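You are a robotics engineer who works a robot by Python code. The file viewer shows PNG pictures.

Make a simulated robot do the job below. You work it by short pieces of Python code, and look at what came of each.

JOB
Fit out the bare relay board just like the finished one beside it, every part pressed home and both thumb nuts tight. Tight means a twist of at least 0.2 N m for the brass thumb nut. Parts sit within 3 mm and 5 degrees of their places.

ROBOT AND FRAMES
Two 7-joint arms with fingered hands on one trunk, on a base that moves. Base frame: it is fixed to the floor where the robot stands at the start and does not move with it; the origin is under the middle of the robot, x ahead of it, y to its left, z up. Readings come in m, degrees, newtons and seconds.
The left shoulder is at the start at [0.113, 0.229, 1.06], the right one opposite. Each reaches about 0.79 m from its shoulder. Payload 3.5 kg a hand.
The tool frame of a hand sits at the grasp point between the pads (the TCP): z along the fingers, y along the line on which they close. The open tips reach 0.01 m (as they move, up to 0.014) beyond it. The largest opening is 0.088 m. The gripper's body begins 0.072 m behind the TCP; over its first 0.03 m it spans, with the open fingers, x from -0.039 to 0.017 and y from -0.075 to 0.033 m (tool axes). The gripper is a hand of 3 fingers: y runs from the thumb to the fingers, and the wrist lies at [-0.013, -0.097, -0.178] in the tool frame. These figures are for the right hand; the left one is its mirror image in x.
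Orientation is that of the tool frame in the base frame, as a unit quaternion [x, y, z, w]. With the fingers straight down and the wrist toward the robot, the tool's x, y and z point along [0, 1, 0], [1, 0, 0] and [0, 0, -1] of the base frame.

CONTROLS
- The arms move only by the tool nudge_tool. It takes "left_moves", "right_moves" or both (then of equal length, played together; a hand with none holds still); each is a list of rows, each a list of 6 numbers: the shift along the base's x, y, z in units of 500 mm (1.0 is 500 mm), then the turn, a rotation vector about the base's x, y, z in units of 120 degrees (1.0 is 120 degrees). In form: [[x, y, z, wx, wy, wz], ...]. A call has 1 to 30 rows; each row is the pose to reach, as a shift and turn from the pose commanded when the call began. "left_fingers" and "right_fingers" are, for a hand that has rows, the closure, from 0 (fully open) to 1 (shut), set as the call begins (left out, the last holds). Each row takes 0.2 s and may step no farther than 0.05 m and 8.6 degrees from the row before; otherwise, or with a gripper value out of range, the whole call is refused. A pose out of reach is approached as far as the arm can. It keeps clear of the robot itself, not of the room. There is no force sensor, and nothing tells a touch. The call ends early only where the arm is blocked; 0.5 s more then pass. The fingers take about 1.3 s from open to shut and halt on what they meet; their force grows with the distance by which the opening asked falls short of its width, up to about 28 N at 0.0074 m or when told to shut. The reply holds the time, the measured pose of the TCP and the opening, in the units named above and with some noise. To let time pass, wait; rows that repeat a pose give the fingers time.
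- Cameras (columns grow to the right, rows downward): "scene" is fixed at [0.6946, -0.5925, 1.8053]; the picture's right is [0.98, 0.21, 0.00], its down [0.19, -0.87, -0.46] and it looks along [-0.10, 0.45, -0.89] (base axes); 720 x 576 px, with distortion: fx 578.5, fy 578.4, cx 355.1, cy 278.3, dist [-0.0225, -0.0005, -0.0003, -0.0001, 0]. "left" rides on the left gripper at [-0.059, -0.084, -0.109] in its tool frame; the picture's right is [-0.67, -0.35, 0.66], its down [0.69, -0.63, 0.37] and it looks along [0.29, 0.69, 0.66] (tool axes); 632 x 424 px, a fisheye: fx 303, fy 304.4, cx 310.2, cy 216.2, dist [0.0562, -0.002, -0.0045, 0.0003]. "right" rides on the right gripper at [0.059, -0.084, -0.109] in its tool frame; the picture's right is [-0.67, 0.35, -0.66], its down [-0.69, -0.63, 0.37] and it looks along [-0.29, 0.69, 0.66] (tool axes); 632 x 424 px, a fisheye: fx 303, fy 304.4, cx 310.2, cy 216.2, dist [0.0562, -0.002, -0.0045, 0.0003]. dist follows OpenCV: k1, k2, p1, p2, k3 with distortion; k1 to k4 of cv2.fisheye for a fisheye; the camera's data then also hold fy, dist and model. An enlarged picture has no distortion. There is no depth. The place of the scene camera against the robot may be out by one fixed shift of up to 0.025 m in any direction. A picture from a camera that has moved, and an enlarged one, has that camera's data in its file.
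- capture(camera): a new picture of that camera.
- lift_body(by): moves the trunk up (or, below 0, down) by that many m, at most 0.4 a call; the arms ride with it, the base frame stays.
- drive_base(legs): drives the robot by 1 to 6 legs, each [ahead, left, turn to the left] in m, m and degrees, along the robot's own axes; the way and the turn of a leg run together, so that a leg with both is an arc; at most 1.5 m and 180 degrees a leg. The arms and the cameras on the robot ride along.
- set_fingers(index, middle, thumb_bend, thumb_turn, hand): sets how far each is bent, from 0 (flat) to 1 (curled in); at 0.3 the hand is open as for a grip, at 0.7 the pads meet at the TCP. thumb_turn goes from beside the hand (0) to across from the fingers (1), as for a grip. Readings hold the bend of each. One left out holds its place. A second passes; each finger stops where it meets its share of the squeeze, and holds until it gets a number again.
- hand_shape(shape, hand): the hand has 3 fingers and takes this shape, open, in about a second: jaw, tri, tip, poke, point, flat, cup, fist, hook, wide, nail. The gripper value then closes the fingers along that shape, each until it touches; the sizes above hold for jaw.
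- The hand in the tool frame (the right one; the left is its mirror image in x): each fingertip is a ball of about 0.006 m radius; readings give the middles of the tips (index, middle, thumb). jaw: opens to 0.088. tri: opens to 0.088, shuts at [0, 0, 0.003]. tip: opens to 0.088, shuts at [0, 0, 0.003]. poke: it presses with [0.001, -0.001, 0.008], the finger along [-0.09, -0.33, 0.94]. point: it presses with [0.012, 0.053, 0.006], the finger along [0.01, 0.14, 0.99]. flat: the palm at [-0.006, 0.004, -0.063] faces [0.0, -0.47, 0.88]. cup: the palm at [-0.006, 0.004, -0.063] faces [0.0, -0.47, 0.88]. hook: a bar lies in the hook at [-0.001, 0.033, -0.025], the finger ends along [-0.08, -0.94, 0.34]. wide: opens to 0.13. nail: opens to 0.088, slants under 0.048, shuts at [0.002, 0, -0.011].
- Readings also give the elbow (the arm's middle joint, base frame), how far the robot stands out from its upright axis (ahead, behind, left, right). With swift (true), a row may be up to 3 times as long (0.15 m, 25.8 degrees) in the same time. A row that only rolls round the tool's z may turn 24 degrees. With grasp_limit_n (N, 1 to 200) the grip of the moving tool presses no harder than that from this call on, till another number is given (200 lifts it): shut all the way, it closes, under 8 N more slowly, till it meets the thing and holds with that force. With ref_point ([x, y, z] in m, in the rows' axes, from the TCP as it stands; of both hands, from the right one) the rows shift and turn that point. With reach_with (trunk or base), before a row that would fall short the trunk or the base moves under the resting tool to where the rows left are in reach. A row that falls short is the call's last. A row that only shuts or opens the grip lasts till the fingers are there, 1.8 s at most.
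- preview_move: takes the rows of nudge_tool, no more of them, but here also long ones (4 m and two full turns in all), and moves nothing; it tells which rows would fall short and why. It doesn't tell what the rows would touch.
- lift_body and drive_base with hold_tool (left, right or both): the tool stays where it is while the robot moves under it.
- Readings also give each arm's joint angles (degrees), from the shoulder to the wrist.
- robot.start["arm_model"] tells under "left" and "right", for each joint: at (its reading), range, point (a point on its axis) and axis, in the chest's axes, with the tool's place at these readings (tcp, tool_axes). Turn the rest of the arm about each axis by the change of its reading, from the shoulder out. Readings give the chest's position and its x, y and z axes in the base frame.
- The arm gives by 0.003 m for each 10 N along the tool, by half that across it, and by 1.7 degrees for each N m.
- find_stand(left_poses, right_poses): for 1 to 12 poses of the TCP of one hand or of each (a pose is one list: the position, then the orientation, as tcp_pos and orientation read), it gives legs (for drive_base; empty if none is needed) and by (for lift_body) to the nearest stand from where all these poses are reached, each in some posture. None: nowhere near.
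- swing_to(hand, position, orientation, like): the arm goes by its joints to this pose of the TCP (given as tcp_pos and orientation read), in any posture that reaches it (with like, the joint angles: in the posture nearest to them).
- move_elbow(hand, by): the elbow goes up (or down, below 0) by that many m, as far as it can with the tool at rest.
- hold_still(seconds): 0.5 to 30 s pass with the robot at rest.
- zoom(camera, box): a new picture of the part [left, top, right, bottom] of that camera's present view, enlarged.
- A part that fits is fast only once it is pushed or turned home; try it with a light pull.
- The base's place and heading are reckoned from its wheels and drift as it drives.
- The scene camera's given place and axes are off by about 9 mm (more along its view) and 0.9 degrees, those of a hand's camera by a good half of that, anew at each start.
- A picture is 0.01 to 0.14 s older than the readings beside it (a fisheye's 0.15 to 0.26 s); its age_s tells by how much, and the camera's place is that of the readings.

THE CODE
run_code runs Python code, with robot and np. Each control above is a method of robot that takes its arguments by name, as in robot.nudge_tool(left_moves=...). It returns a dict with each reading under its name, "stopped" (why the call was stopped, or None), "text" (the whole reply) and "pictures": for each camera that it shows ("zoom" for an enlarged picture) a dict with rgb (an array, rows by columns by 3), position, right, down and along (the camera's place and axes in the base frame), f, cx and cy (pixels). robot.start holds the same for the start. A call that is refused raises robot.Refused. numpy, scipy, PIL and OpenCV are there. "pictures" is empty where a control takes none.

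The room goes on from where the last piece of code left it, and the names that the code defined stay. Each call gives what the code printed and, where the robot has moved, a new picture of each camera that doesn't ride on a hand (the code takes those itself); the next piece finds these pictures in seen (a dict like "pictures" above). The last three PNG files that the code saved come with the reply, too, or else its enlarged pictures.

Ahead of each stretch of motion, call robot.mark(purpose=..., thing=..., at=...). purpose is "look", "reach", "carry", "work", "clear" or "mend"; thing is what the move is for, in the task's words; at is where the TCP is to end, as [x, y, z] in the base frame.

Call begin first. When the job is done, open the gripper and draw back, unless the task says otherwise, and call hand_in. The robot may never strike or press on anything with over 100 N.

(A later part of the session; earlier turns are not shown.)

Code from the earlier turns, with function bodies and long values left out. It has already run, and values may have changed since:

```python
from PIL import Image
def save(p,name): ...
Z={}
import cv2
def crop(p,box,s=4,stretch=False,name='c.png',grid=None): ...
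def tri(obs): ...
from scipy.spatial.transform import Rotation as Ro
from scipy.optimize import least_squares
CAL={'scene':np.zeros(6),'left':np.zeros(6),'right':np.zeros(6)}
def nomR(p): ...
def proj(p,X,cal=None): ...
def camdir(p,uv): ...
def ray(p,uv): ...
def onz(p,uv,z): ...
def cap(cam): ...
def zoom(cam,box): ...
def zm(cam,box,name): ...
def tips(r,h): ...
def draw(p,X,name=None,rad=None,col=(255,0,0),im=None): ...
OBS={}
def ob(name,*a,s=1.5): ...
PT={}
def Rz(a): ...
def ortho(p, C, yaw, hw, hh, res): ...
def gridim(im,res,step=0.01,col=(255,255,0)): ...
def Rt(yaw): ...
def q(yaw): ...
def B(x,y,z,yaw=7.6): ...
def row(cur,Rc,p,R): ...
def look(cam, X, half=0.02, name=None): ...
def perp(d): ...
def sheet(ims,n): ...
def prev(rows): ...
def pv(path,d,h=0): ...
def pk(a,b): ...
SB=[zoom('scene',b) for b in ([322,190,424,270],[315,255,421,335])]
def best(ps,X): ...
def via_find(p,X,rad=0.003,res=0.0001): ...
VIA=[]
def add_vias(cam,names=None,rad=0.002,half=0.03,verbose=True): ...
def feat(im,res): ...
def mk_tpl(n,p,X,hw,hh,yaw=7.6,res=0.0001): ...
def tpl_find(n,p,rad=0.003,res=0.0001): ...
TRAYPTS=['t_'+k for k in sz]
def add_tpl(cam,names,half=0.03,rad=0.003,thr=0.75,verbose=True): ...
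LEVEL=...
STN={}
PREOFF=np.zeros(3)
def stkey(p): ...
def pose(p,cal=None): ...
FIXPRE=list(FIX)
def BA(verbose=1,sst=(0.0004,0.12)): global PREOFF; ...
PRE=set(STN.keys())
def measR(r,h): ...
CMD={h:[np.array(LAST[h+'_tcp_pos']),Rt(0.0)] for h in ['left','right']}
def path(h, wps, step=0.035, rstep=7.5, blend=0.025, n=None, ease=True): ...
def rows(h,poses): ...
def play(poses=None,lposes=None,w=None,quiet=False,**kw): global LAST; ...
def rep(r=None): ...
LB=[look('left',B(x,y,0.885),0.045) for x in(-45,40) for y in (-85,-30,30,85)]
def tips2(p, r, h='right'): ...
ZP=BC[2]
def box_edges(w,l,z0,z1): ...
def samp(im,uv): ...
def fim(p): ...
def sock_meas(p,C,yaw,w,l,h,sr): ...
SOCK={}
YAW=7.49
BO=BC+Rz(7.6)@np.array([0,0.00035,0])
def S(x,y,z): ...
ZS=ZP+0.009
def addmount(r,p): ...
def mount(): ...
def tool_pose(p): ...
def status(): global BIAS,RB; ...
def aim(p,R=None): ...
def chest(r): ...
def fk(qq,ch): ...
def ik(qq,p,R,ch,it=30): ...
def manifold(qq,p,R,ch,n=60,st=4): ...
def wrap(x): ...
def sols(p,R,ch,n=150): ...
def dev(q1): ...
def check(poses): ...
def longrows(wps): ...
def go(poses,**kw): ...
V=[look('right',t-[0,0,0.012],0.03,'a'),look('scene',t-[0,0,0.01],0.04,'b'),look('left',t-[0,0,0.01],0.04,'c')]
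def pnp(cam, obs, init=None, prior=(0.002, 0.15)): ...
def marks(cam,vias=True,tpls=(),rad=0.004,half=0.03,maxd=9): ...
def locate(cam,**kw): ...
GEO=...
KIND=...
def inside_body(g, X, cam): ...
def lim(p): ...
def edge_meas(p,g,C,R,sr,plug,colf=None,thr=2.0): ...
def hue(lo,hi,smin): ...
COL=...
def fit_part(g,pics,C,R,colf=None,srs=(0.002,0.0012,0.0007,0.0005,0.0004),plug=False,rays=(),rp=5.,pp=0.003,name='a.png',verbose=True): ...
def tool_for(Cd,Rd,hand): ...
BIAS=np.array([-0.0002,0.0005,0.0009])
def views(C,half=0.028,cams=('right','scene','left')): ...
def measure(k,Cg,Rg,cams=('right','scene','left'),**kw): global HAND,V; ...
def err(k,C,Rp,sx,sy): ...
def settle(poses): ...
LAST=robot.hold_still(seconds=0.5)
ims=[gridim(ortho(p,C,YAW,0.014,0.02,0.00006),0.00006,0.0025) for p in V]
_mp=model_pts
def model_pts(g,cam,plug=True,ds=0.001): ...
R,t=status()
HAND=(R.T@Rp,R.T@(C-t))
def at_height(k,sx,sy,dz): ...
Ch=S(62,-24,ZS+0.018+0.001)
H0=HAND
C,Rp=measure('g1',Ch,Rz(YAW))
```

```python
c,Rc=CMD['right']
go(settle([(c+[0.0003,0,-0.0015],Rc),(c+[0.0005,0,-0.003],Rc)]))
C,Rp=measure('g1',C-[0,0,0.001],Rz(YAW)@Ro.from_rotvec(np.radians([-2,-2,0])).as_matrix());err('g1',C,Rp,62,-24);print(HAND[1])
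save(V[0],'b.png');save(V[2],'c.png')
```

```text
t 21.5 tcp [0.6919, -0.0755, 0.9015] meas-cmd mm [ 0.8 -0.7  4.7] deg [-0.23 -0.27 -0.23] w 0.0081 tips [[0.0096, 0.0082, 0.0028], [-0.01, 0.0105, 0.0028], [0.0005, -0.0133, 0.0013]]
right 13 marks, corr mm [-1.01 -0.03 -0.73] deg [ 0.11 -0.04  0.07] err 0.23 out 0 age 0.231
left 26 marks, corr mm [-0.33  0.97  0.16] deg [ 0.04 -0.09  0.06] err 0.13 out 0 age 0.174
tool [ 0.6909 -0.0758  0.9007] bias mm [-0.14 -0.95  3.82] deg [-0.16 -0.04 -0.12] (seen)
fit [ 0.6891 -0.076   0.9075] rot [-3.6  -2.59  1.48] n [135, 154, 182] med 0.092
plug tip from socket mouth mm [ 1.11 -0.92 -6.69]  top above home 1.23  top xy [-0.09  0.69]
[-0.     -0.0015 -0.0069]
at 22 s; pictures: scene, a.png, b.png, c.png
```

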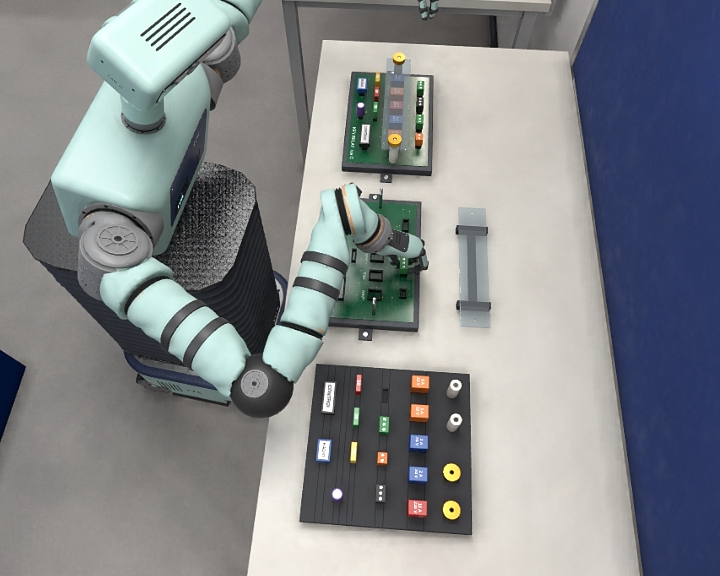

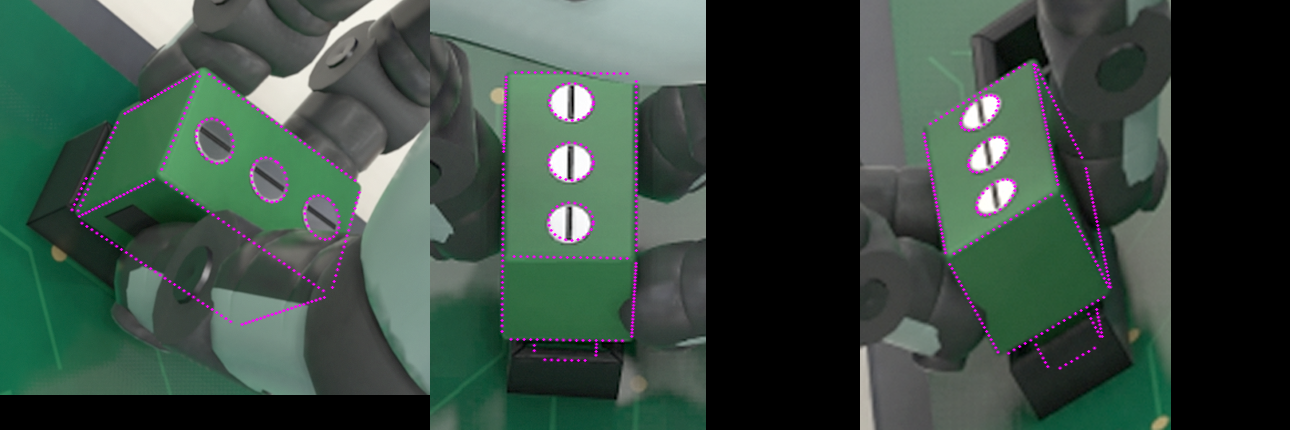

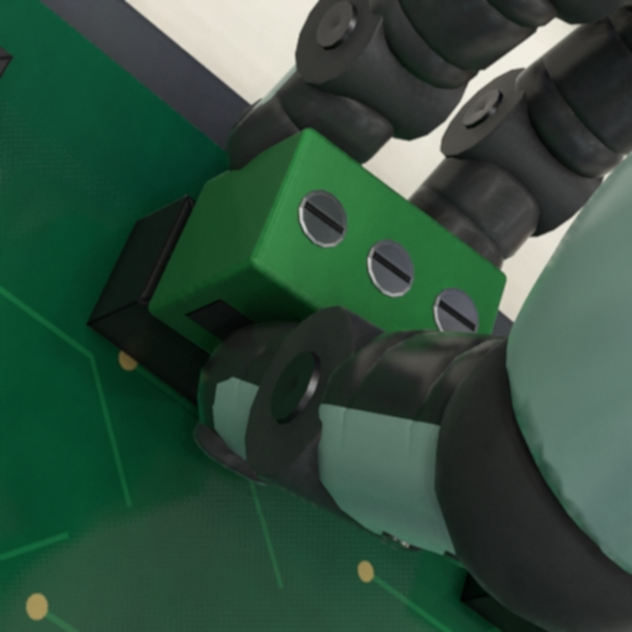

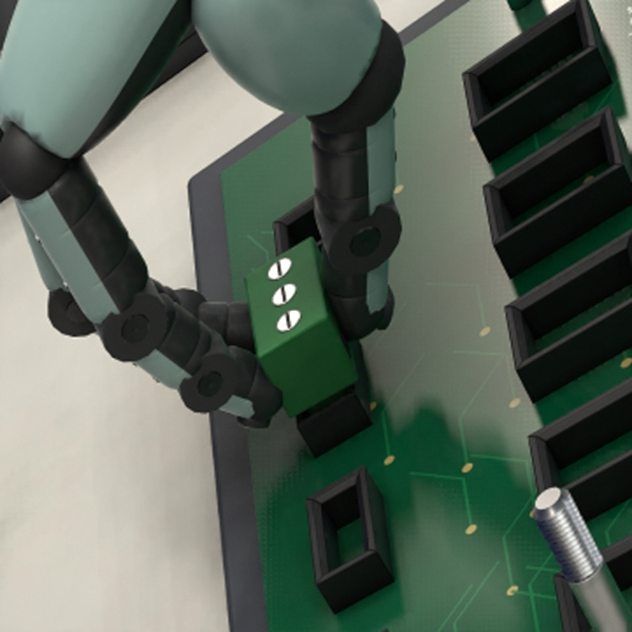

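```python
SO=PT['fg']-Rz(YAW)@np.array([0.062,0.072,0]);SO[2]=ZP
print(SO,Rz(-YAW)@(SO-BO))
def SS(x,y,z):
    v=SO+Rz(YAW)@np.array([x/1000,y/1000,0]);v[2]=z;return v
# the sample's gold dots, by the left and the scene camera
sv=[]
for n in VIA:
    X=PT[n]-BO+SO;X[2]=ZP
    try:
        a=look('left',X,0.02);b=look('scene',X,0.03);Ya=via_find(a,X,0.002);Yb=via_find(b,X,0.002)
    except Exception as e: continue
    if Ya is not None and Yb is not None:
        Y,e=tri([(a,proj(a,Ya)[0]),(b,proj(b,Yb)[0])]);sv.append(Y-X);print(n,np.round((Y-X)*1000,2),e)
SAMP={}
for nm,k,x,y in [('T-24','g1',62,-24),('T72','g1',62,72),('T-72','or',62,-72),('F0','f30',-31,0),('F44','f50',-31,44),('RADIO','radio',-64,72),('CTL','ctl',-48,-68),('CAP','cap',-62,-2)]:
    g=GEO[KIND[k]];Cg=SS(x,y,ZS+g['h']);vs=[look('left',Cg-[0,0,.008],0.035),look('scene',Cg-[0,0,.008],0.045)]
    Cs,Rs=fit_part(g,vs,Cg,Rz(YAW),COL[k],name=nm+'.png',verbose=False,rp=1)
    SAMP[nm]=Cs;print(nm,np.round(Rz(-YAW)@(Cs-Cg)*1000,2),np.round(np.degrees(Ro.from_matrix(Rz(-YAW)@Rs).as_rotvec()),1))
Image.fromarray(sheet([np.array(Image.open(n+'.png').resize((600,300))) for n in SAMP],2)).save('a.png')
```

```text
[0.6016 0.2848 0.8793] [0.0222 0.3458 0.    ]
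v0 [-1.6  -0.13 -1.83] [np.float64(0.2), np.float64(0.2)]
v1 [-1.57 -0.12 -1.84] [np.float64(0.2), np.float64(0.2)]
v4 [-1.58 -0.17 -1.79] [np.float64(0.2), np.float64(0.2)]
v6 [-1.64 -0.18 -1.74] [np.float64(0.2), np.float64(0.2)]
v9 [-1.52 -0.1  -1.77] [np.float64(0.2), np.float64(0.2)]
v12 [-1.6  -0.21 -1.67] [np.float64(0.2), np.float64(0.2)]
v16 [-1.6  -0.19 -1.61] [np.float64(0.1), np.float64(0.1)]
v18 [-1.61 -0.23 -1.6 ] [np.float64(0.1), np.float64(0.1)]
v21 [-1.62 -0.25 -1.56] [np.float64(0.1), np.float64(0.1)]
v22 [-1.62 -0.24 -1.55] [np.float64(0.1), np.float64(0.1)]
v23 [-1.61 -0.25 -1.53] [np.float64(0.1), np.float64(0.1)]
v24 [-1.59 -0.2  -1.53] [np.float64(0.1), np.float64(0.1)]
v25 [-1.71 -0.2  -1.51] [np.float64(0.0), np.float64(0.0)]
v26 [-1.61 -0.2  -1.55] [np.float64(0.1), np.float64(0.1)]
v28 [-1.61 -0.16 -1.67] [np.float64(0.1), np.float64(0.1)]
T-24 [-0.44 -0.49 -1.4 ] [ 0.3 -0.3  0. ]
T72 [-0.23 -0.24 -1.51] [ 0.9 -0.5  0.3]
T-72 [-0.49 -0.58 -1.25] [-0.1 -0.4  0.9]
F0 [-0.57 -0.37 -1.1 ] [0.1 0.4 0.3]
F44 [-0.48  0.08 -1.27] [-2.3  0.3  0.1]
RADIO [-0.49 -0.19 -1.2 ] [-0.1  2.  -0.1]
CTL [-0.67 -0.52 -1.12] [-0.1 -0.5 -0. ]
CAP [-0.6  -0.21 -0.75] [-0.8 -0.6  0. ]
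at 22 s; pictures: CTL.png, CAP.png, a.png
```

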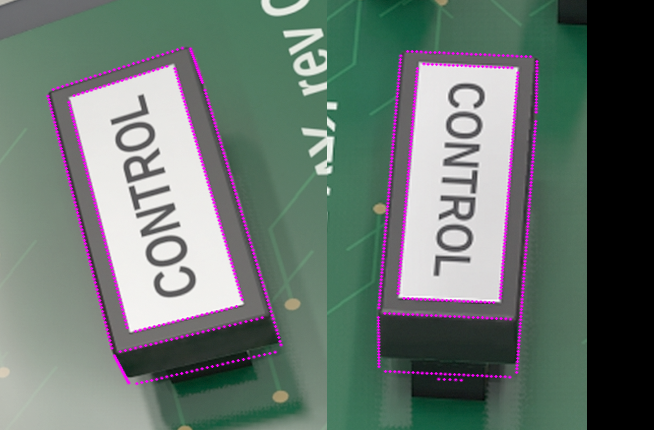

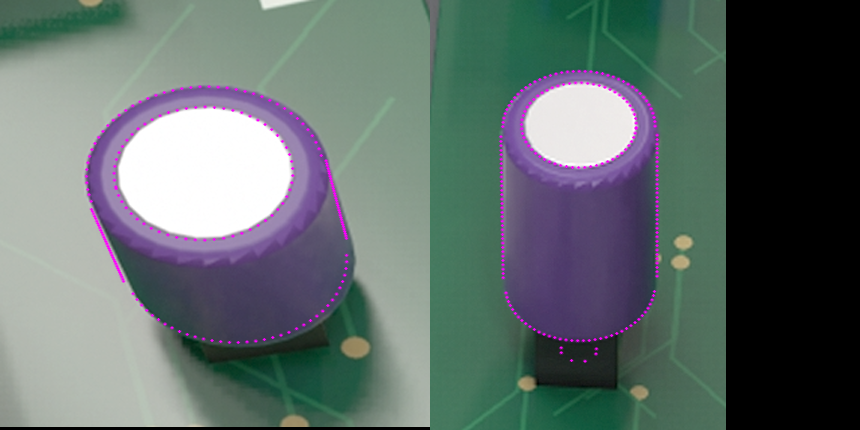

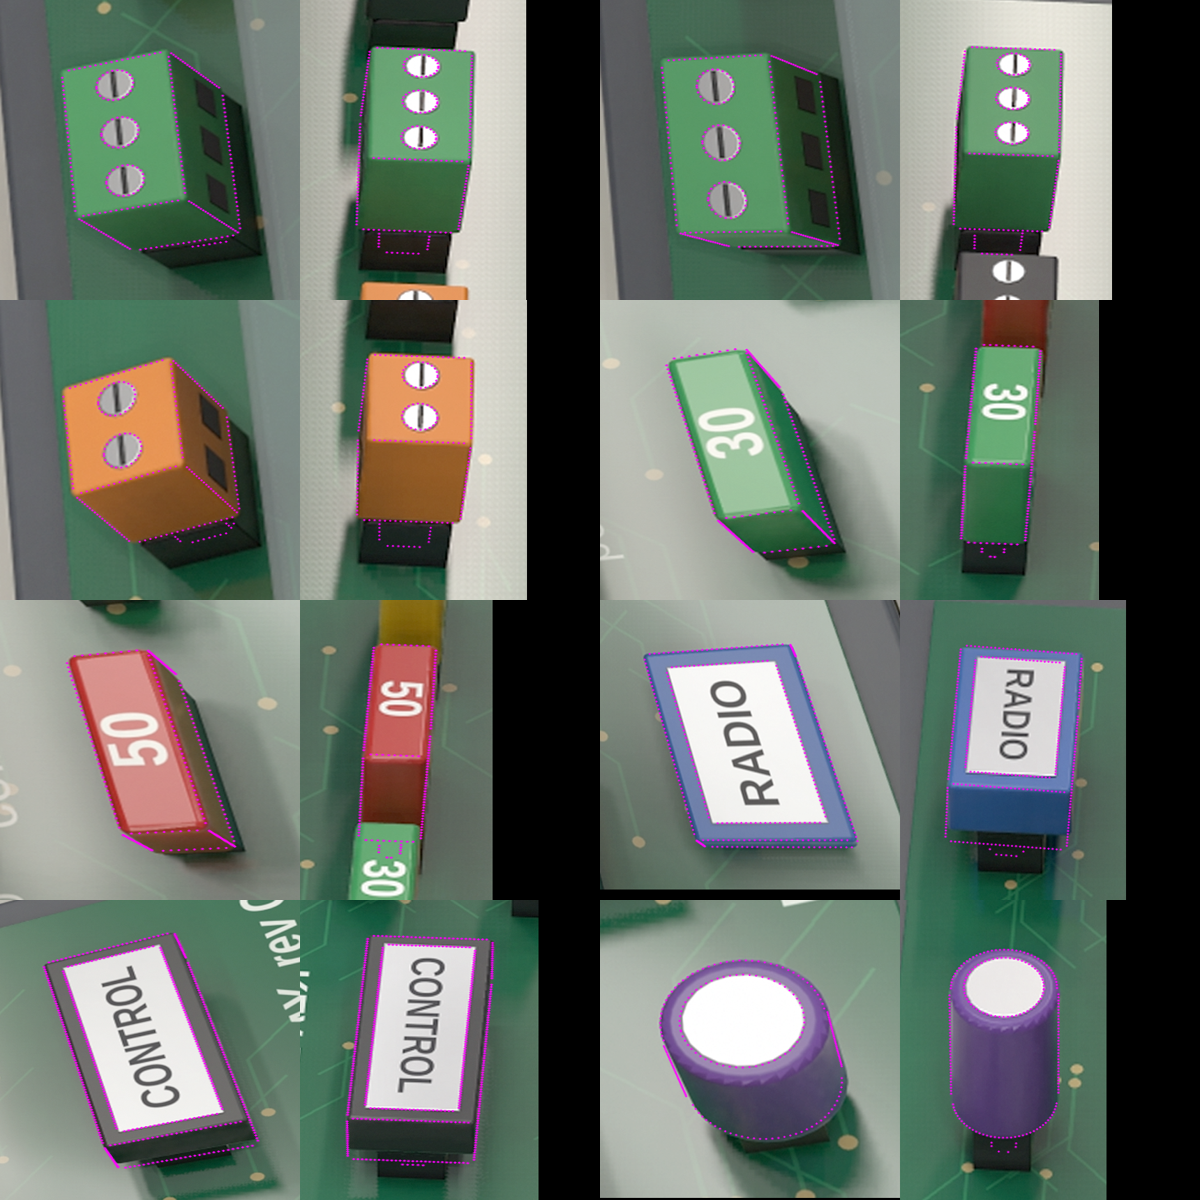

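```python
import inspect
for cam in('right','left'):
    for p,uv,X,n in marks(cam,half=0.03 if cam=='right' else 0.06): OBS[n].append((p,uv,0.5))
# pictures taken while the hand still moved: their station may be far off
STALE=[k for k in STN if k[0]=='right' and (abs(k[1]-0.6062)<1e-4 or abs(k[1]-0.6085)<1e-4 or abs(k[1]-0.5996)<1e-4 or abs(k[1]-0.6021)<1e-4)]
FIX=[]
def BA2(verbose=1):
    global PREOFF
    names=[n for n in OBS];cams=['scene','left','right'];ni={n:i for i,n in enumerate(names)}
    ol=[(ni[n],p,uv,s/p['f']+0.0001,None,False) for n in names for p,uv,s in OBS[n]]
    ol+=[(-1,p,uv,1.5*s/np.linalg.norm(X-p['position']),X,True) for p,uv,X,s in FIXPRE]
    sts=sorted({stkey(o[1]) for o in ol}-{None});si={k:i for i,k in enumerate(sts)}
    pi=np.array([o[0] for o in ol]);ci=np.array([cams.index(o[1]['cam']) for o in ol]);ki=np.array([si.get(stkey(o[1]),-1) for o in ol])
    Rn=np.array([nomR(o[1]) for o in ol]);tn=np.array([o[1]['position'] for o in ol],float);D=np.array([camdir(o[1],o[2]) for o in ol]);sg=np.array([o[3] for o in ol])
    XF=np.array([o[4] if o[4] is not None else np.zeros(3) for o in ol]);xpre=np.array([o[5] for o in ol]);cpre=np.array([stkey(o[1]) in PRE for o in ol])
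    ns=len(sts);o1=21;o2=o1+6*ns
    x=np.concatenate([CAL[c] for c in cams]+[PREOFF]+[STN.get(k,np.zeros(6)) for k in sts]+[PT[n] for n in names])
    LV=[[ni[n] for n in L if n in ni] for L in LEVEL];LV=[L for L in LV if len(L)>1]
    pr=np.r_[[.015]*3,[np.radians(.6)]*3,([.004]*3+[np.radians(.35)]*3)*2,[.005,.005,.01],np.concatenate([[.005 if k in STALE else .0007]*3+[np.radians(.2 if k in STALE else .1)]*3 for k in sts])]
    def err_(x):
        c=x[:18].reshape(3,6);po=x[18:21];S_=np.vstack([x[o1:o2].reshape(-1,6),np.zeros(6)]);P=x[o2:].reshape(-1,3)
        Q=Ro.from_rotvec([0,0,po[2]]).as_matrix();dt=np.array([po[0],po[1],0])
        R=np.where(cpre[:,None,None],Q@Rn,Rn);t=np.where(cpre[:,None],tn@Q.T+dt,tn)
        R=Ro.from_rotvec(S_[:,3:]).as_matrix()[ki]@R;t=t+S_[ki,:3]
        t=t+np.einsum('nij,nj->ni',R,c[ci,:3]);R=R@Ro.from_rotvec(c[:,3:]).as_matrix()[ci]
        X=np.where((pi>=0)[:,None],P[pi],np.where(xpre[:,None],XF@Q.T+dt,XF))
        v=np.einsum('ni,nij->nj',X-t,R);v/=np.linalg.norm(v,axis=1)[:,None]
        return (v-D)/sg[:,None],P
    def f(x,w):
        e,P=err_(x);return np.concatenate([(e*w[:,None]).ravel(),x[:o2]/pr]+[(P[L,2]-P[L,2].mean())/0.00005 for L in LV])
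    for it in range(7):
        en=np.linalg.norm(err_(x)[0],axis=1);w=1/np.sqrt(1+(en/(1.5 if it>1 else 6))**2)
        r0=f(x,w);J=np.empty((len(r0),len(x)))
        for j in range(len(x)):
            y=x.copy();y[j]+=1e-6;J[:,j]=(f(y,w)-r0)/1e-6
        x=x-np.linalg.solve(J.T@J+1e-3*np.eye(len(x)),J.T@r0)
    for i,c in enumerate(cams): CAL[c]=x[6*i:6*i+6].copy();print(c,np.round(CAL[c][:3]*1000,2),np.round(np.degrees(CAL[c][3:]),3))
    PREOFF=x[18:21].copy()
    for k in sts: STN[k]=x[o1+6*si[k]:o1+6*si[k]+6].copy();print(k[0],np.array(k[1:4]),k in STALE,np.round(STN[k][:3]*1000,2),np.round(np.degrees(STN[k][3:]),3))
    for n in names: PT[n]=x[o2+3*ni[n]:o2+3*ni[n]+3].copy()
    print('median',np.median(np.linalg.norm(err_(x)[0],axis=1)))
BA2()
BC=np.mean([PT[k] for k in ['pcb00','pcb10','pcb01','pcb11']],0);ZP=BC[2];print(BC)
DES={'T72':(62,72),'T24':(62,24),'T-24':(62,-24),'T-72':(62,-72),'R78':(12,78),'R39':(12,39),'R0':(12,0),'R-39':(12,-39),'R-78':(12,-78),'F88':(-31,88),'F44':(-31,44),'F0':(-31,0),'RADIO':(-64,72),'CAP':(-62,-2),'CTL':(-48,-68)}
for k in SOCK:
    v=SOCK[k].copy()
    for sr in(0.001,0.0007):
        M=[m for p in SB+LB+[Z['r_bare2']] for m in sock_meas(p,B(v[0],v[1],ZP),v[5],v[2]/1e3,v[3]/1e3,v[4]/1e3,sr)]
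        def f(v):
            E=box_edges(v[2]/1e3,v[3]/1e3,0,v[4]/1e3);C=B(v[0],v[1],ZP);Q=Rz(v[5]);res=[]
            for pp in {id(m[0]):m[0] for m in M}.values():
                mm=[m for m in M if m[0] is pp];X=np.array([C+Q@(E[i][0]+s*(E[i][1]-E[i][0])) for _,i,s,_,_,_ in mm])
                res+=list(((proj(pp,X)-np.array([m[3] for m in mm]))*np.array([m[4] for m in mm])).sum(1)/np.array([m[5] for m in mm])*1e3)
            return np.array(res)
        v=least_squares(f,v,loss='cauchy',f_scale=0.15,diff_step=1e-4).x
    SOCK[k]=v
W=np.array([B(SOCK[k][0],SOCK[k][1],ZP)[:2] for k in DES]);Dg=np.array([DES[k] for k in DES])/1000
A,_=cv2.estimateAffinePartial2D(Dg*1000,W*1000,method=cv2.LMEDS);SC=np.hypot(A[0,0],A[1,0]);YAW=float(np.degrees(np.arctan2(A[1,0],A[0,0])));old=BO.copy();BO=np.array([A[0,2]/1000,A[1,2]/1000,ZP])
print('scale',SC,'yaw',YAW,'shift',(BO-old)*1000,'h',np.mean([SOCK[k][4] for k in SOCK]),'res',np.abs(Dg*1000@A[:,:2].T+A[:,2]-W*1000).max())
def S(x,y,z): 
    v=BO+Rz(YAW)@np.array([x*SC/1000,y*SC/1000,0]);v[2]=z;return v
ZS=ZP+0.009
print('studs',Rz(-YAW)@(PT['studA']-BO)*1000,Rz(-YAW)@(PT['studB']-BO)*1000)
GEO['cap']['h']=0.026
for k in('radio','ctl'): GEO[k].update(h=0.011,ph=0.011,home=0.014)
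def home(k): g=GEO[KIND[k]];return ZS+g.get('home',g['h'])
def err(k,C,Rp,sx,sy):
    g=GEO[KIND[k]];tip=C+Rp@[0,0,-g['h']-g.get('ph',0)];e=Rz(-YAW)@(tip-S(sx,sy,ZS))
    print('plug tip from socket mouth mm',np.round(e*1000,2),' top above home',round((C[2]-home(k))*1000,2),' top xy',np.round((Rz(-YAW)@(C-S(sx,sy,ZS)))[:2]*1000,2));return e
def at_height(k,sx,sy,dz): return aim(*tool_for(S(sx,sy,home(k)+dz),Rz(YAW),HAND))
C,Rp=measure('g1',S(62,-24,home('g1')+0.001),Rp);err('g1',C,Rp,62,-24);
```

```text
scene [13.76 -8.52 -6.31] [0.224 0.085 0.87 ]
left [-0.3  -0.05 -6.35] [-0.238 -0.007  0.552]
right [ 0.24 -5.07 -7.5 ] [-0.076 -0.46   0.328]
left [ 0.4267 -0.0477  1.3283] False [-0.33 -0.38  1.44] [-0.046 -0.021 -0.015]
left [0.5206 0.3899 1.222 ] False [ 0.01 -0.06  0.21] [ 0.042 -0.028  0.003]
left [0.521  0.3898 1.2223] False [ 0.33  0.39 -0.18] [0.027 0.003 0.042]
left [0.5211 0.3899 1.222 ] False [ 0.06  0.46 -0.12] [ 0.018 -0.015  0.036]
left [ 0.562  -0.0492  1.33  ] False [ 0.54 -0.49 -1.23] [-0.002  0.006 -0.083]
right [ 0.3232 -0.3263  1.2313] False [0.78 0.28 0.05] [ 0.021 -0.008 -0.072]
right [ 0.4593 -0.3255  1.232 ] False [ 1.12 -0.8  -1.52] [ 0.03   0.158 -0.038]
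right [ 0.5108 -0.3033  1.1388] False [-1.11  0.57  0.88] [ 0.01 -0.16  0.1 ]
right [ 0.5996 -0.0267  1.0276] True [ 0.86 -0.05  6.84] [ 0.052  0.023 -0.053]
right [ 0.6001 -0.0248  1.0068] False [-0.93 -0.09  0.58] [0.037 0.007 0.027]
right [ 0.6021 -0.0966  1.0661] True [-1.32  0.87 -0.24] [-0.274  0.103  0.059]
right [ 0.6062 -0.2629  1.0394] True [ 0.29 -0.72 -0.47] [-0.007  0.015 -0.04 ]
right [ 0.6085 -0.2621  0.995 ] True [-1.51 -0.65  2.77] [ 0.055 -0.053 -0.059]
median 0.19316703246173356
[ 0.6246 -0.0615  0.8779]
scale 1.0026610281789705 yaw 7.351614181761004 shift [-0.0713 -0.184  -1.3586] h 8.973212655763685 res 0.09115588095346538
studs [  12.0185 -112.933    60.9517] [ 11.9287 113.4992  60.9527]
right 13 marks, corr mm [-0.98 -0.15  0.58] deg [ 0.05 -0.01  0.04] err 0.11 out 0 age 0.231
left 26 marks, corr mm [-0.48  0.08  0.4 ] deg [ 0.06 -0.09  0.01] err 0.2 out 0 age 0.174
tool [ 0.6909 -0.0761  0.902 ] bias mm [-0.19 -1.23  5.14] deg [-0.22 -0.01 -0.15] (seen)
fit [ 0.6878 -0.0762  0.9074] rot [-3.43 -2.54  1.5 ] n [135, 153, 178] med 0.1
plug tip from socket mouth mm [-0.17 -0.52 -5.44]  top above home 2.49  top xy [-1.35  1.02]
at 22 s; pictures: a.png
```

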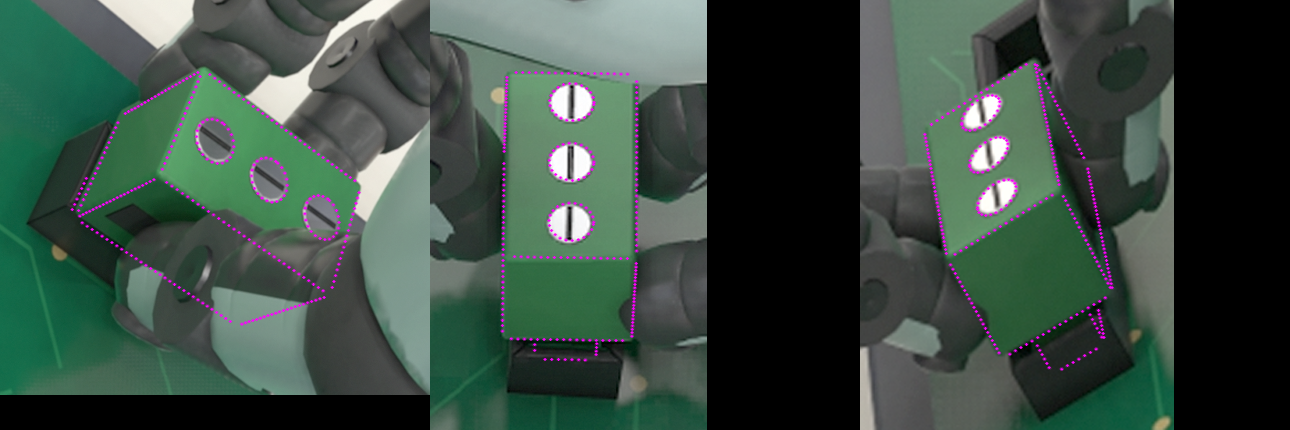

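```python
def turned(pose_,pivot,Q,shift=(0,0,0)):
    return (pivot+Q@(pose_[0]-pivot)+np.array(shift),Q@pose_[1])
tip=C+Rp@[0,0,-0.025];rv=Ro.from_matrix(Rz(YAW)@Rp.T).as_rotvec()
cm=tuple(CMD['right']);piv=tip-[0,0,0.005]
go(settle([turned(cm,piv,Ro.from_rotvec(rv*0.5).as_matrix(),(0.0001,0.0002,-0.0005)),turned(cm,piv,Ro.from_rotvec(rv).as_matrix(),(0.0002,0.0004,-0.0015)),turned(cm,piv,Ro.from_rotvec(rv).as_matrix(),(0.0002,0.0004,-0.003))]))
C,Rp=measure('g1',S(62,-24,home('g1')+0.001),Rz(YAW));err('g1',C,Rp,62,-24);print(HAND[1])
```

```text
t 22.8 tcp [0.6927, -0.0723, 0.8993] meas-cmd mm [0.4 3.2 5.5] deg [-0.15 -0.03  0.25] w 0.0089 tips [[0.0006, 0.0085, 0.0024], [-0.01, 0.0105, 0.0028], [-0.0012, -0.0134, 0.002]]
right 14 marks, corr mm [-0.71 -1.16 -0.94] deg [ 0.04  0.03 -0.07] err 0.17 out 0 age 0.229
left 26 marks, corr mm [-0.79 -0.55  1.78] deg [ 0.05 -0.08 -0.13] err 0.13 out 0 age 0.172
tool [ 0.6918 -0.0755  0.8988] bias mm [-0.57  0.02  5.  ] deg [-0.09  0.    0.17] (seen)
fit [ 0.6893 -0.077   0.9047] rot [-0.6  -0.36 -1.  ] n [124, 148, 172] med 0.083
plug tip from socket mouth mm [ 0.16 -0.25 -8.2 ]  top above home -0.2  top xy [0.   0.02]
[-0.001  -0.0026 -0.006 ]
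at 23 s; pictures: scene, a.png
```

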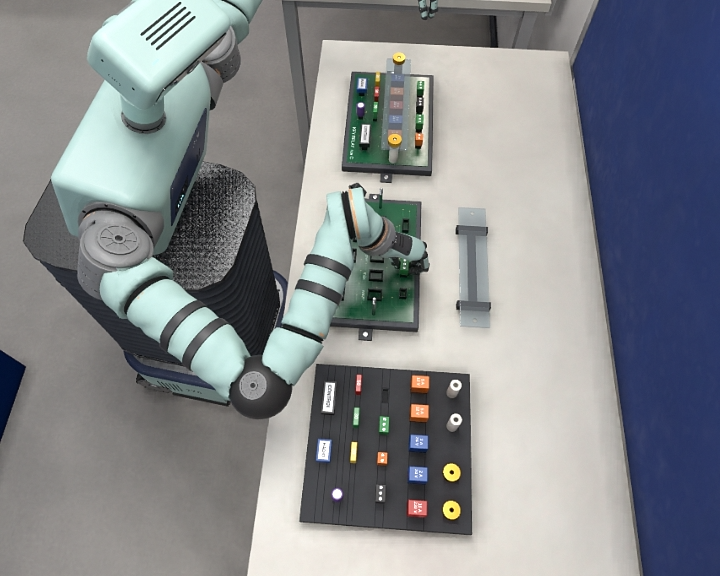

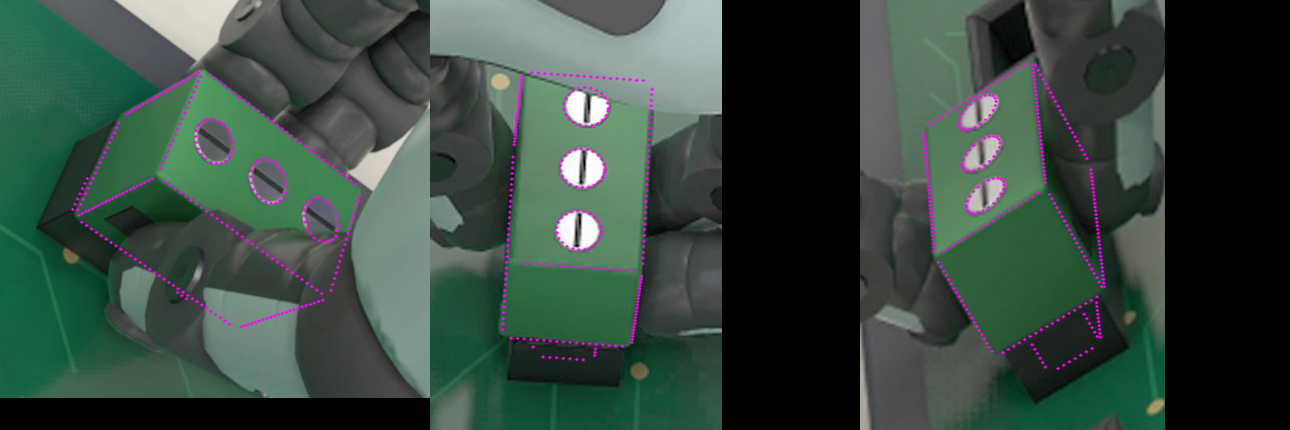

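```python
c,Rc=CMD['right']
go(settle([(c+[0,0,0.003],Rc),(c+[0,0,0.0068],Rc)]))
C,Rp=measure('g1',S(62,-24,home('g1')),Rz(YAW));err('g1',C,Rp,62,-24);print(HAND[1])
```

```text
t 23.7 tcp [0.6934, -0.0748, 0.9011] meas-cmd mm [1.1 0.7 0.5] deg [-0.15  0.13  0.34] w 0.0086 tips [[0.0006, 0.0085, 0.0024], [-0.01, 0.0105, 0.0028], [-0.0014, -0.0126, 0.0019]]
right 14 marks, corr mm [-0.13  0.55 -0.4 ] deg [-0.02  0.06  0.11] err 0.17 out 0 age 0.227
left 26 marks, corr mm [-0.21  1.61  0.45] deg [-0.05  0.04  0.01] err 0.12 out 0 age 0.17
tool [ 0.6917 -0.0747  0.8998] bias mm [-0.62  0.88 -0.84] deg [-0.12  0.21  0.38] (seen)
fit [ 0.6892 -0.0771  0.9047] rot [-0.08 -0.37 -1.54] n [127, 148, 175] med 0.083
plug tip from socket mouth mm [ 0.1  -0.01 -8.19]  top above home -0.19  top xy [-0.07  0.03]
[-0.0019 -0.0027 -0.0051]
at 24 s; pictures: scene, a.png
```

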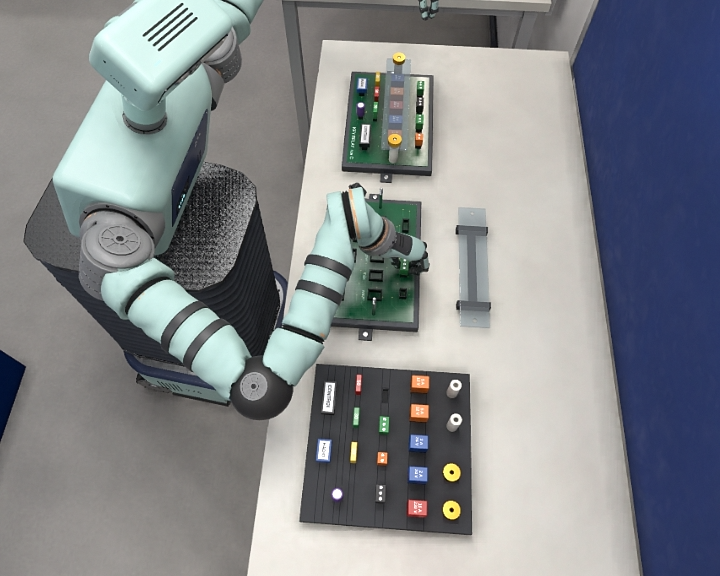

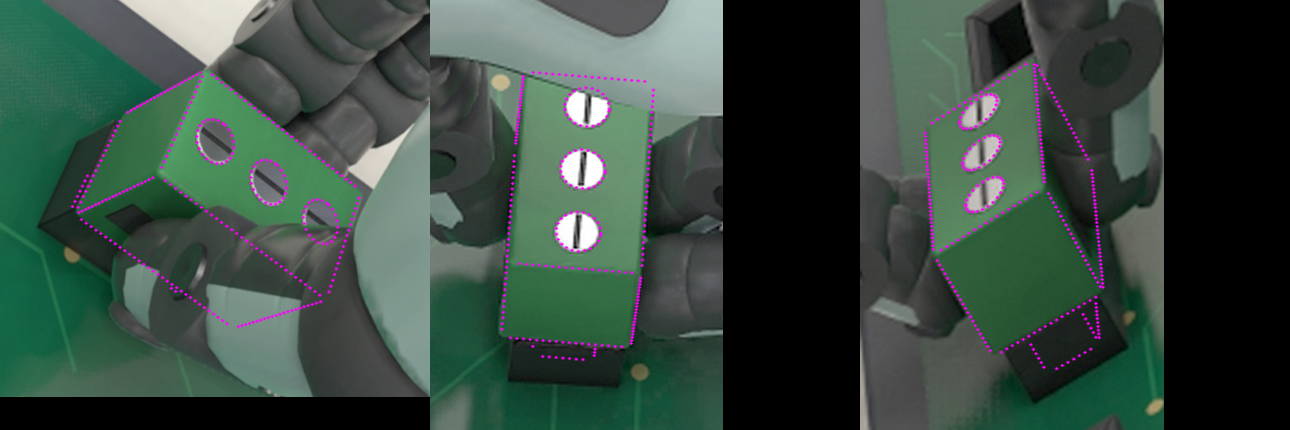

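```python
TR={}
ims=[]
for k in KIND:
    if k=='g1': continue
    g=GEO[KIND[k]];pics=[o[0] for o in OBS['t_'+k]]
    pics=[pics[0]]+[p for p in pics[1:] if p['cam']=='left'][:1]+[p for p in pics[1:] if p['cam']=='right'][:2]
    C_,R_=fit_part(g,pics,PT['t_'+k].copy(),Rz(YAW),COL[k],name='t.png',verbose=False,rp=1.5)
    TR[k]=(C_,R_);print(k,C_,np.round(Rz(-YAW)@(C_-BO)*1000,1),np.round(np.degrees(Ro.from_matrix(Rz(-YAW)@R_).as_rotvec()),1))
    if k in('ro1','f50','ctl','cap','or'): im=Image.open('t.png');ims.append(np.array(im.resize((1200,int(1200*im.size[1]/im.size[0])))))
Image.fromarray(np.vstack(ims)).save('a.png')
```

```text
g2 [ 0.7039 -0.3635  0.8907] [  40.  -310.    12.8] [-0.8 -0.5  0.1]
bk [ 0.7172 -0.467   0.8909] [  40.  -414.3   13. ] [-0.6 -0.8  0.1]
f50 [ 0.6509 -0.3054  0.8938] [  -5.2 -245.6   15.9] [-0.1  0.7  0.2]
f30 [ 0.6578 -0.3602  0.8939] [  -5.3 -300.8   15.9] [0.3 0.6 0.3]
f20 [ 0.6649 -0.4149  0.8936] [  -5.3 -356.    15.7] [-0.4 -0.1  0.8]
ro1 [ 0.7494 -0.287   0.9029] [  94.9 -239.9   25. ] [ 1.  -1.1  1.6]
ro2 [ 0.7555 -0.3345  0.9029] [  94.9 -287.9   25. ] [-0.3 -1.   1.1]
rb1 [ 0.7612 -0.3821  0.9033] [  94.5 -335.8   25.4] [-0.3 -0.9  0.5]
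rb2 [ 0.7678 -0.43    0.903 ] [  94.9 -384.2   25.1] [-0.4 -1.   0.5]
rr [ 0.7741 -0.4774  0.9031] [  95.1 -432.    25.2] [-1.  -0.1 -1.2]
radio [ 0.6181 -0.4209  0.887 ] [ -52.4 -356.     9.1] [-0.2 -0.3  0. ]
ctl [ 0.6074 -0.3364  0.8869] [ -52.3 -270.8    9. ] [-0.3 -0.4 -0.1]
cap [ 0.6534 -0.4823  0.8988] [ -25.2 -421.4   20.9] [0.2 0.2 0. ]
or [ 0.7104 -0.415   0.891 ] [  39.9 -362.    13.1] [-1.4 -0.5  0.5]
at 24 s; pictures: t.png, a.png
```

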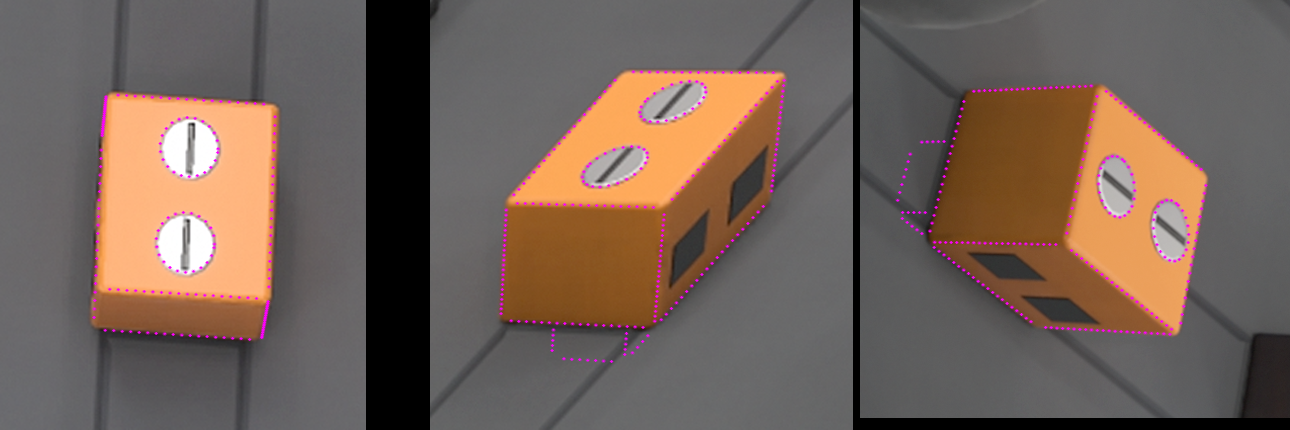

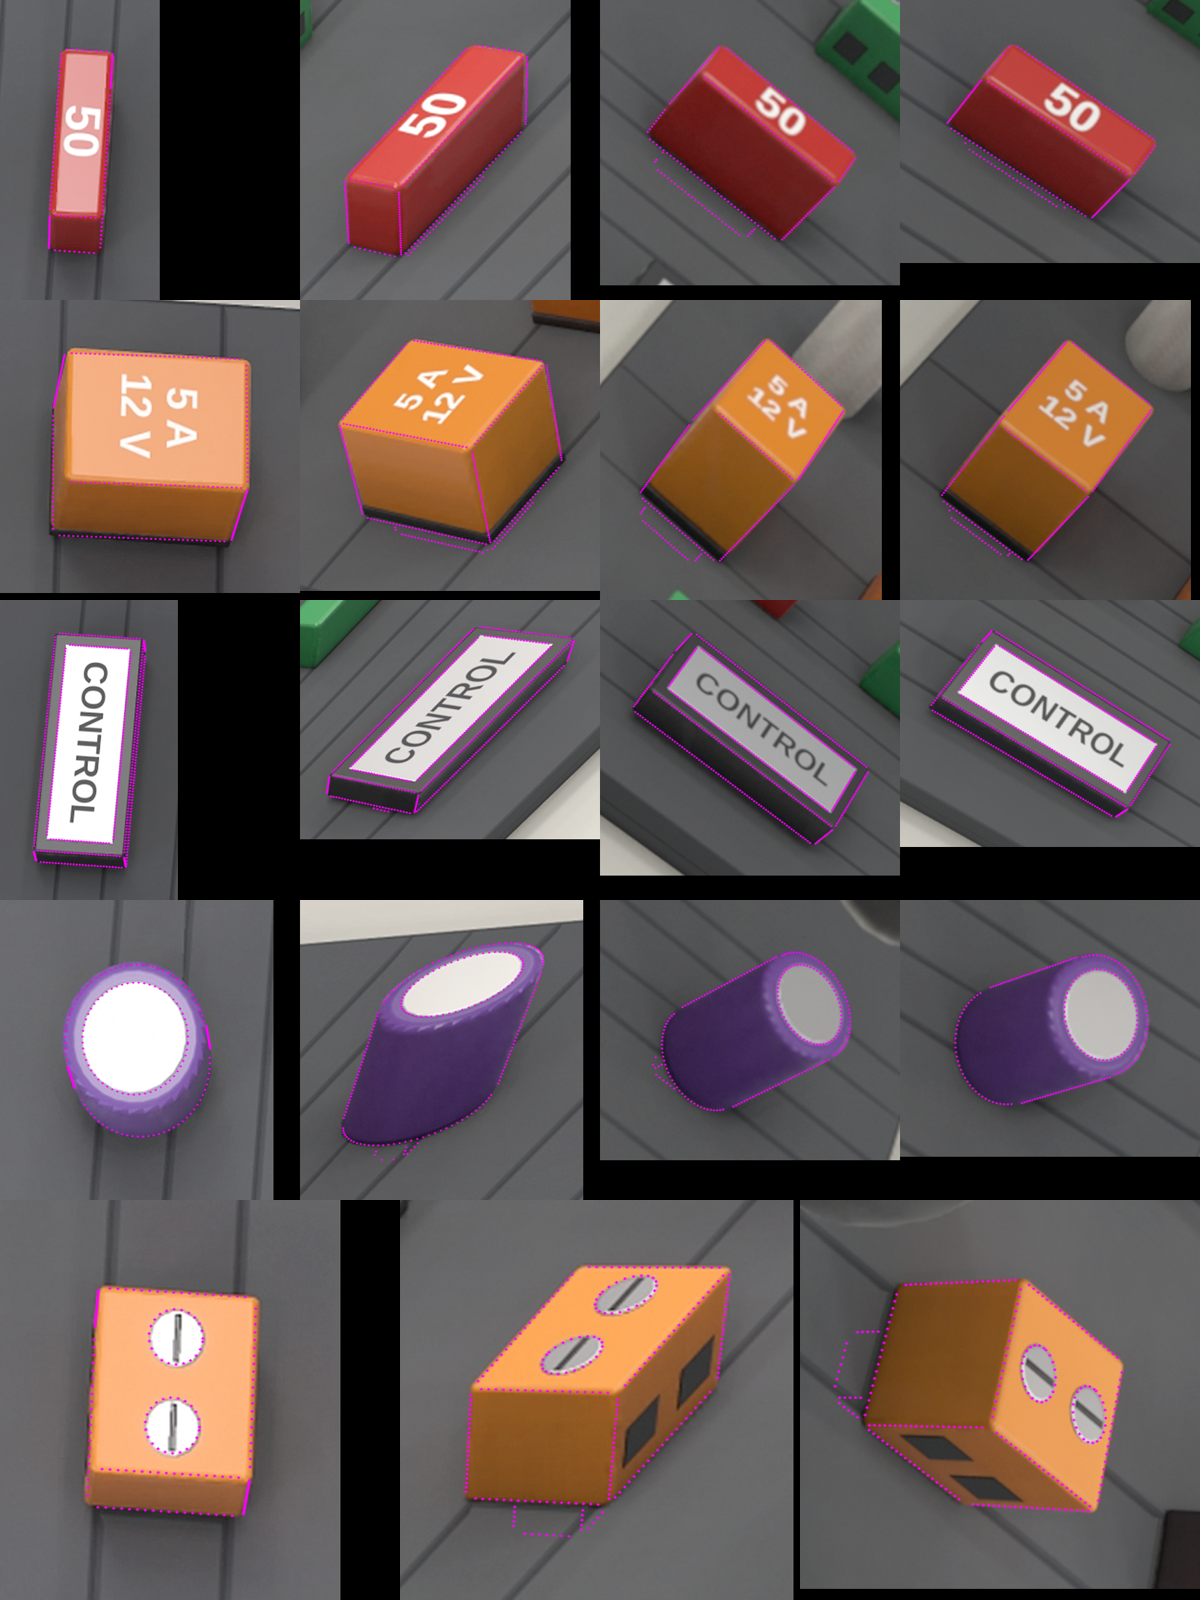

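```python
GEO['relay'].update(h=0.0275,ph=0.0105,home=0.030,l=0.021)
BIAS0=np.array([-0.0005,0.0,-0.0002]);RB0=Ro.from_rotvec(np.radians([0,0.15,-0.1])).as_matrix()
def aim0(p,R=None):
    R=Rt(YAW) if R is None else (Rt(R) if np.isscalar(R) else R)
    return (np.array(p)-BIAS0,RB0.T@R)
def grasp_pose(k,depth,xo=0.0015):
    C_=TR[k][0];return C_+[0,0,-depth]+Rt(YAW)@np.array([xo,0.0008,0])
def tray_marks(): return [n for n in TRAYPTS if n[2:] not in GONE]
GONE={'g1'}
def reach(g,w,thing,zc=0.962,R=None,dwell=1,prev=None):
    c,Rc=CMD['right'];gp,gR=aim0(g,R)
    robot.mark(purpose='clear',thing=prev or 'the seated part',at=[float(c[0]),float(c[1]),float(c[2]+0.02)]) if False else None
    robot.mark(purpose='reach',thing=thing,at=[float(v) for v in g])
    ps=path('right',[([c[0],c[1],zc],gR),([gp[0],gp[1],zc],gR),(gp,gR)],blend=0.03)
    return go(settle([(c,Rc)]*dwell+ps),w=w)
def at_part(k,g):
    locate('right',tpls=tray_marks(),maxd=0.3);R,t=status()
    print('tool - goal, board axes mm',np.round(Rz(-YAW)@(t-g)*1000,2))
    p=look('right',g-[0,0,0.005],0.035);draw(p,tips(LAST,'right'),'a.png',0.006)
g=grasp_pose('g2',0.0065)
reach(g,0.028,'second green terminal block');at_part('g2',g)
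vs=views(S(62,-24,home('g1')-0.009),cams=('scene','left'));locate('left',half=0.06);vs=views(S(62,-24,home('g1')-0.009),cams=('scene','left'))
Cs,Rs=fit_part(GEO['term3'],vs,S(62,-24,home('g1')),Rz(YAW),COL['g1'],name='b.png');err('g1',Cs,Rs,62,-24);
```

```text
t 28.5 tcp [0.7045, -0.3618, 0.8847] meas-cmd mm [-0.5  0.1  0.3] deg [-0.23 -0.11 -0.16] w 0.0281 tips [[0.0051, 0.0197, 0.0034], [-0.0091, 0.0205, 0.0027], [-0.0001, -0.0201, 0.002]]
right 6 marks, corr mm [-1.72 -1.19 -0.45] deg [ 0.03 -0.09  0.04] err 0.41 out 0 age 0.217
tool [ 0.7037 -0.3636  0.8851] bias mm [-1.28 -1.68  0.7 ] deg [-0.13 -0.08 -0.13] (seen)
tool - goal, board axes mm [-0.99 -1.56  0.9 ]
left 27 marks, corr mm [0.1  1.52 0.83] deg [-0.06 -0.09 -0.01] err 0.24 out 0 age 0.193
fit [ 0.6891 -0.0771  0.9049] rot [-0.6  -0.36 -1.8 ] n [162, 198] med 0.075
plug tip from socket mouth mm [-0.07 -0.28 -8.02]  top above home -0.02  top xy [-0.23 -0.01]
at 29 s; pictures: scene, a.png, b.png
```

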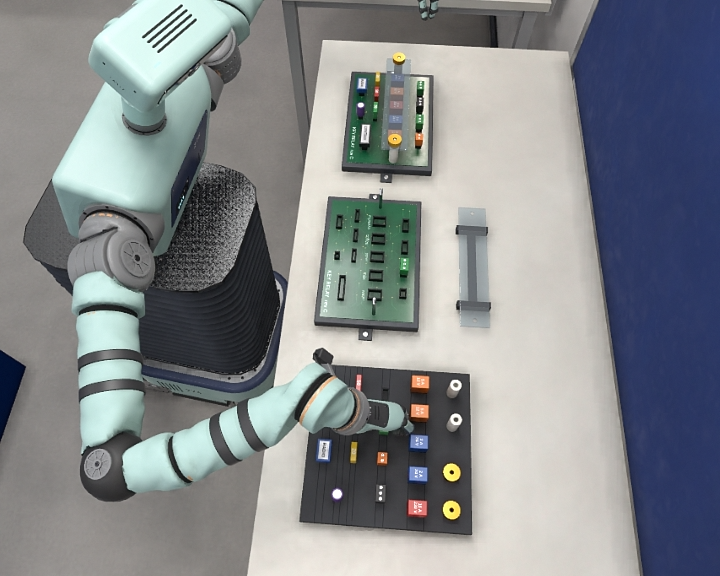

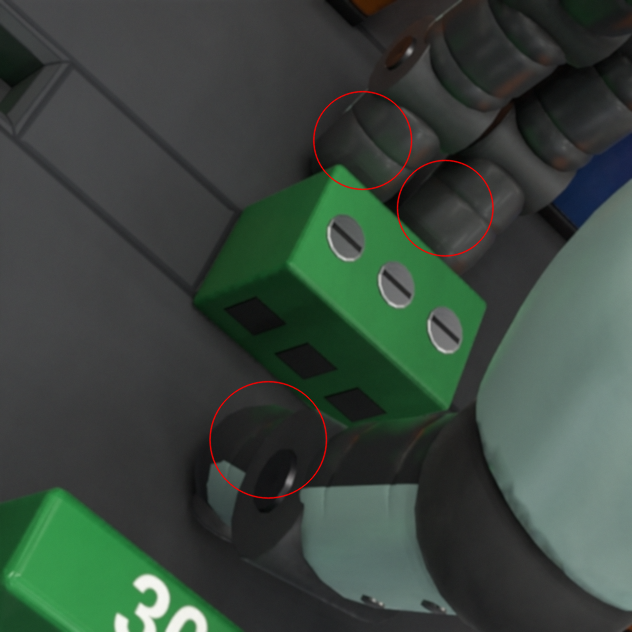

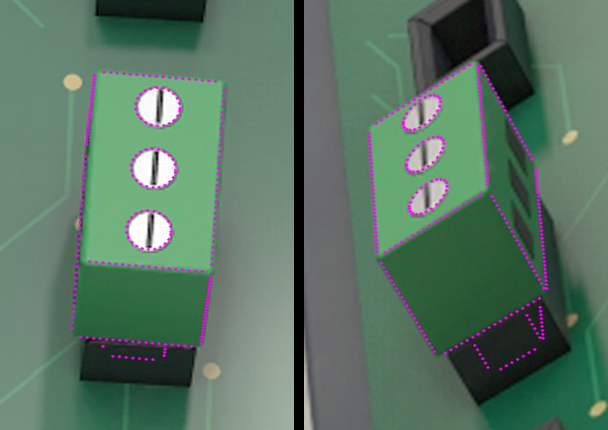

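```python
def grip(g,f=20,R=None):
    # close, taking out the last millimetre of error on the way
    go([aim(g,R)],w=0,grasp_limit_n=f)
def carry(k,g,sx,sy,thing,zc=0.968,gap=0.005,via=None):
    global HAND,BIAS,RB
    G=GEO[KIND[k]];Rg=Rt(YAW);HAND=(Rg.T@Rz(YAW),Rg.T@(TR[k][0]-g));GONE.add(k)
    c,Rc=CMD['right'];BIAS=BIAS0.copy();RB=RB0.copy()
    hp,hR=at_height(k,sx,sy,0.008+gap)
    robot.mark(purpose='carry',thing=thing,at=[float(v) for v in at_height(k,sx,sy,0)[0]])
    first=[(c+[0,0,0.005],Rc),(c+[0,0,0.016],Rc)];keep=CMD['right'];CMD['right']=list(first[-1])
    ps=path('right',[([c[0],c[1],zc],hR)]+([(via,hR)] if via is not None else [])+[([hp[0],hp[1],zc],hR),(hp,hR)],blend=0.025);CMD['right']=keep
    go(settle(first+ps))
    C,Rp=measure(k,None,None);err(k,C,Rp,sx,sy);print('in hand',HAND[1]);return C,Rp
grip(g)
C,Rp=carry('g2',g,62,72,'second green terminal block')
```

```text
t 29.2 tcp [0.7052, -0.3603, 0.885] meas-cmd mm [-0.5 -0.1  1.5] deg [ 0.28 -0.13 -0.11] w 0.0168 tips [[0.0049, 0.013, 0.0037], [-0.0093, 0.013, 0.0033], [0.0004, -0.0157, 0.0033]]
t 34.3 tcp [0.6772, 0.0226, 0.9114] meas-cmd mm [-0.9  2.6 -0.2] deg [ 0.25  0.08 -0.07] w 0.0021 tips [[0.0026, -0.003, 0.0001], [-0.0098, 0.0086, 0.0038], [-0.0022, -0.0079, 0.0019]]
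right 11 marks, corr mm [-0.55  0.81 -0.43] deg [ 0.1   0.03 -0.04] err 0.18 out 0 age 0.222
left 25 marks, corr mm [-1.59  0.93  0.88] deg [-0.05  0.   -0.02] err 0.1 out 0 age 0.165
tool [0.6765 0.0214 0.9113] bias mm [-1.59  1.4  -0.28] deg [ 0.27  0.09 -0.09] (seen)
fit [0.677  0.0207 0.9171] rot [-7.84  2.08  1.42] n [35, 58, 20] med 0.147
plug tip from socket mouth mm [-0.58 -1.27  4.44]  top above home 12.18  top xy [0.31 2.29]
in hand [-0.0007  0.0004 -0.0058]
at 34 s; pictures: scene, a.png
```

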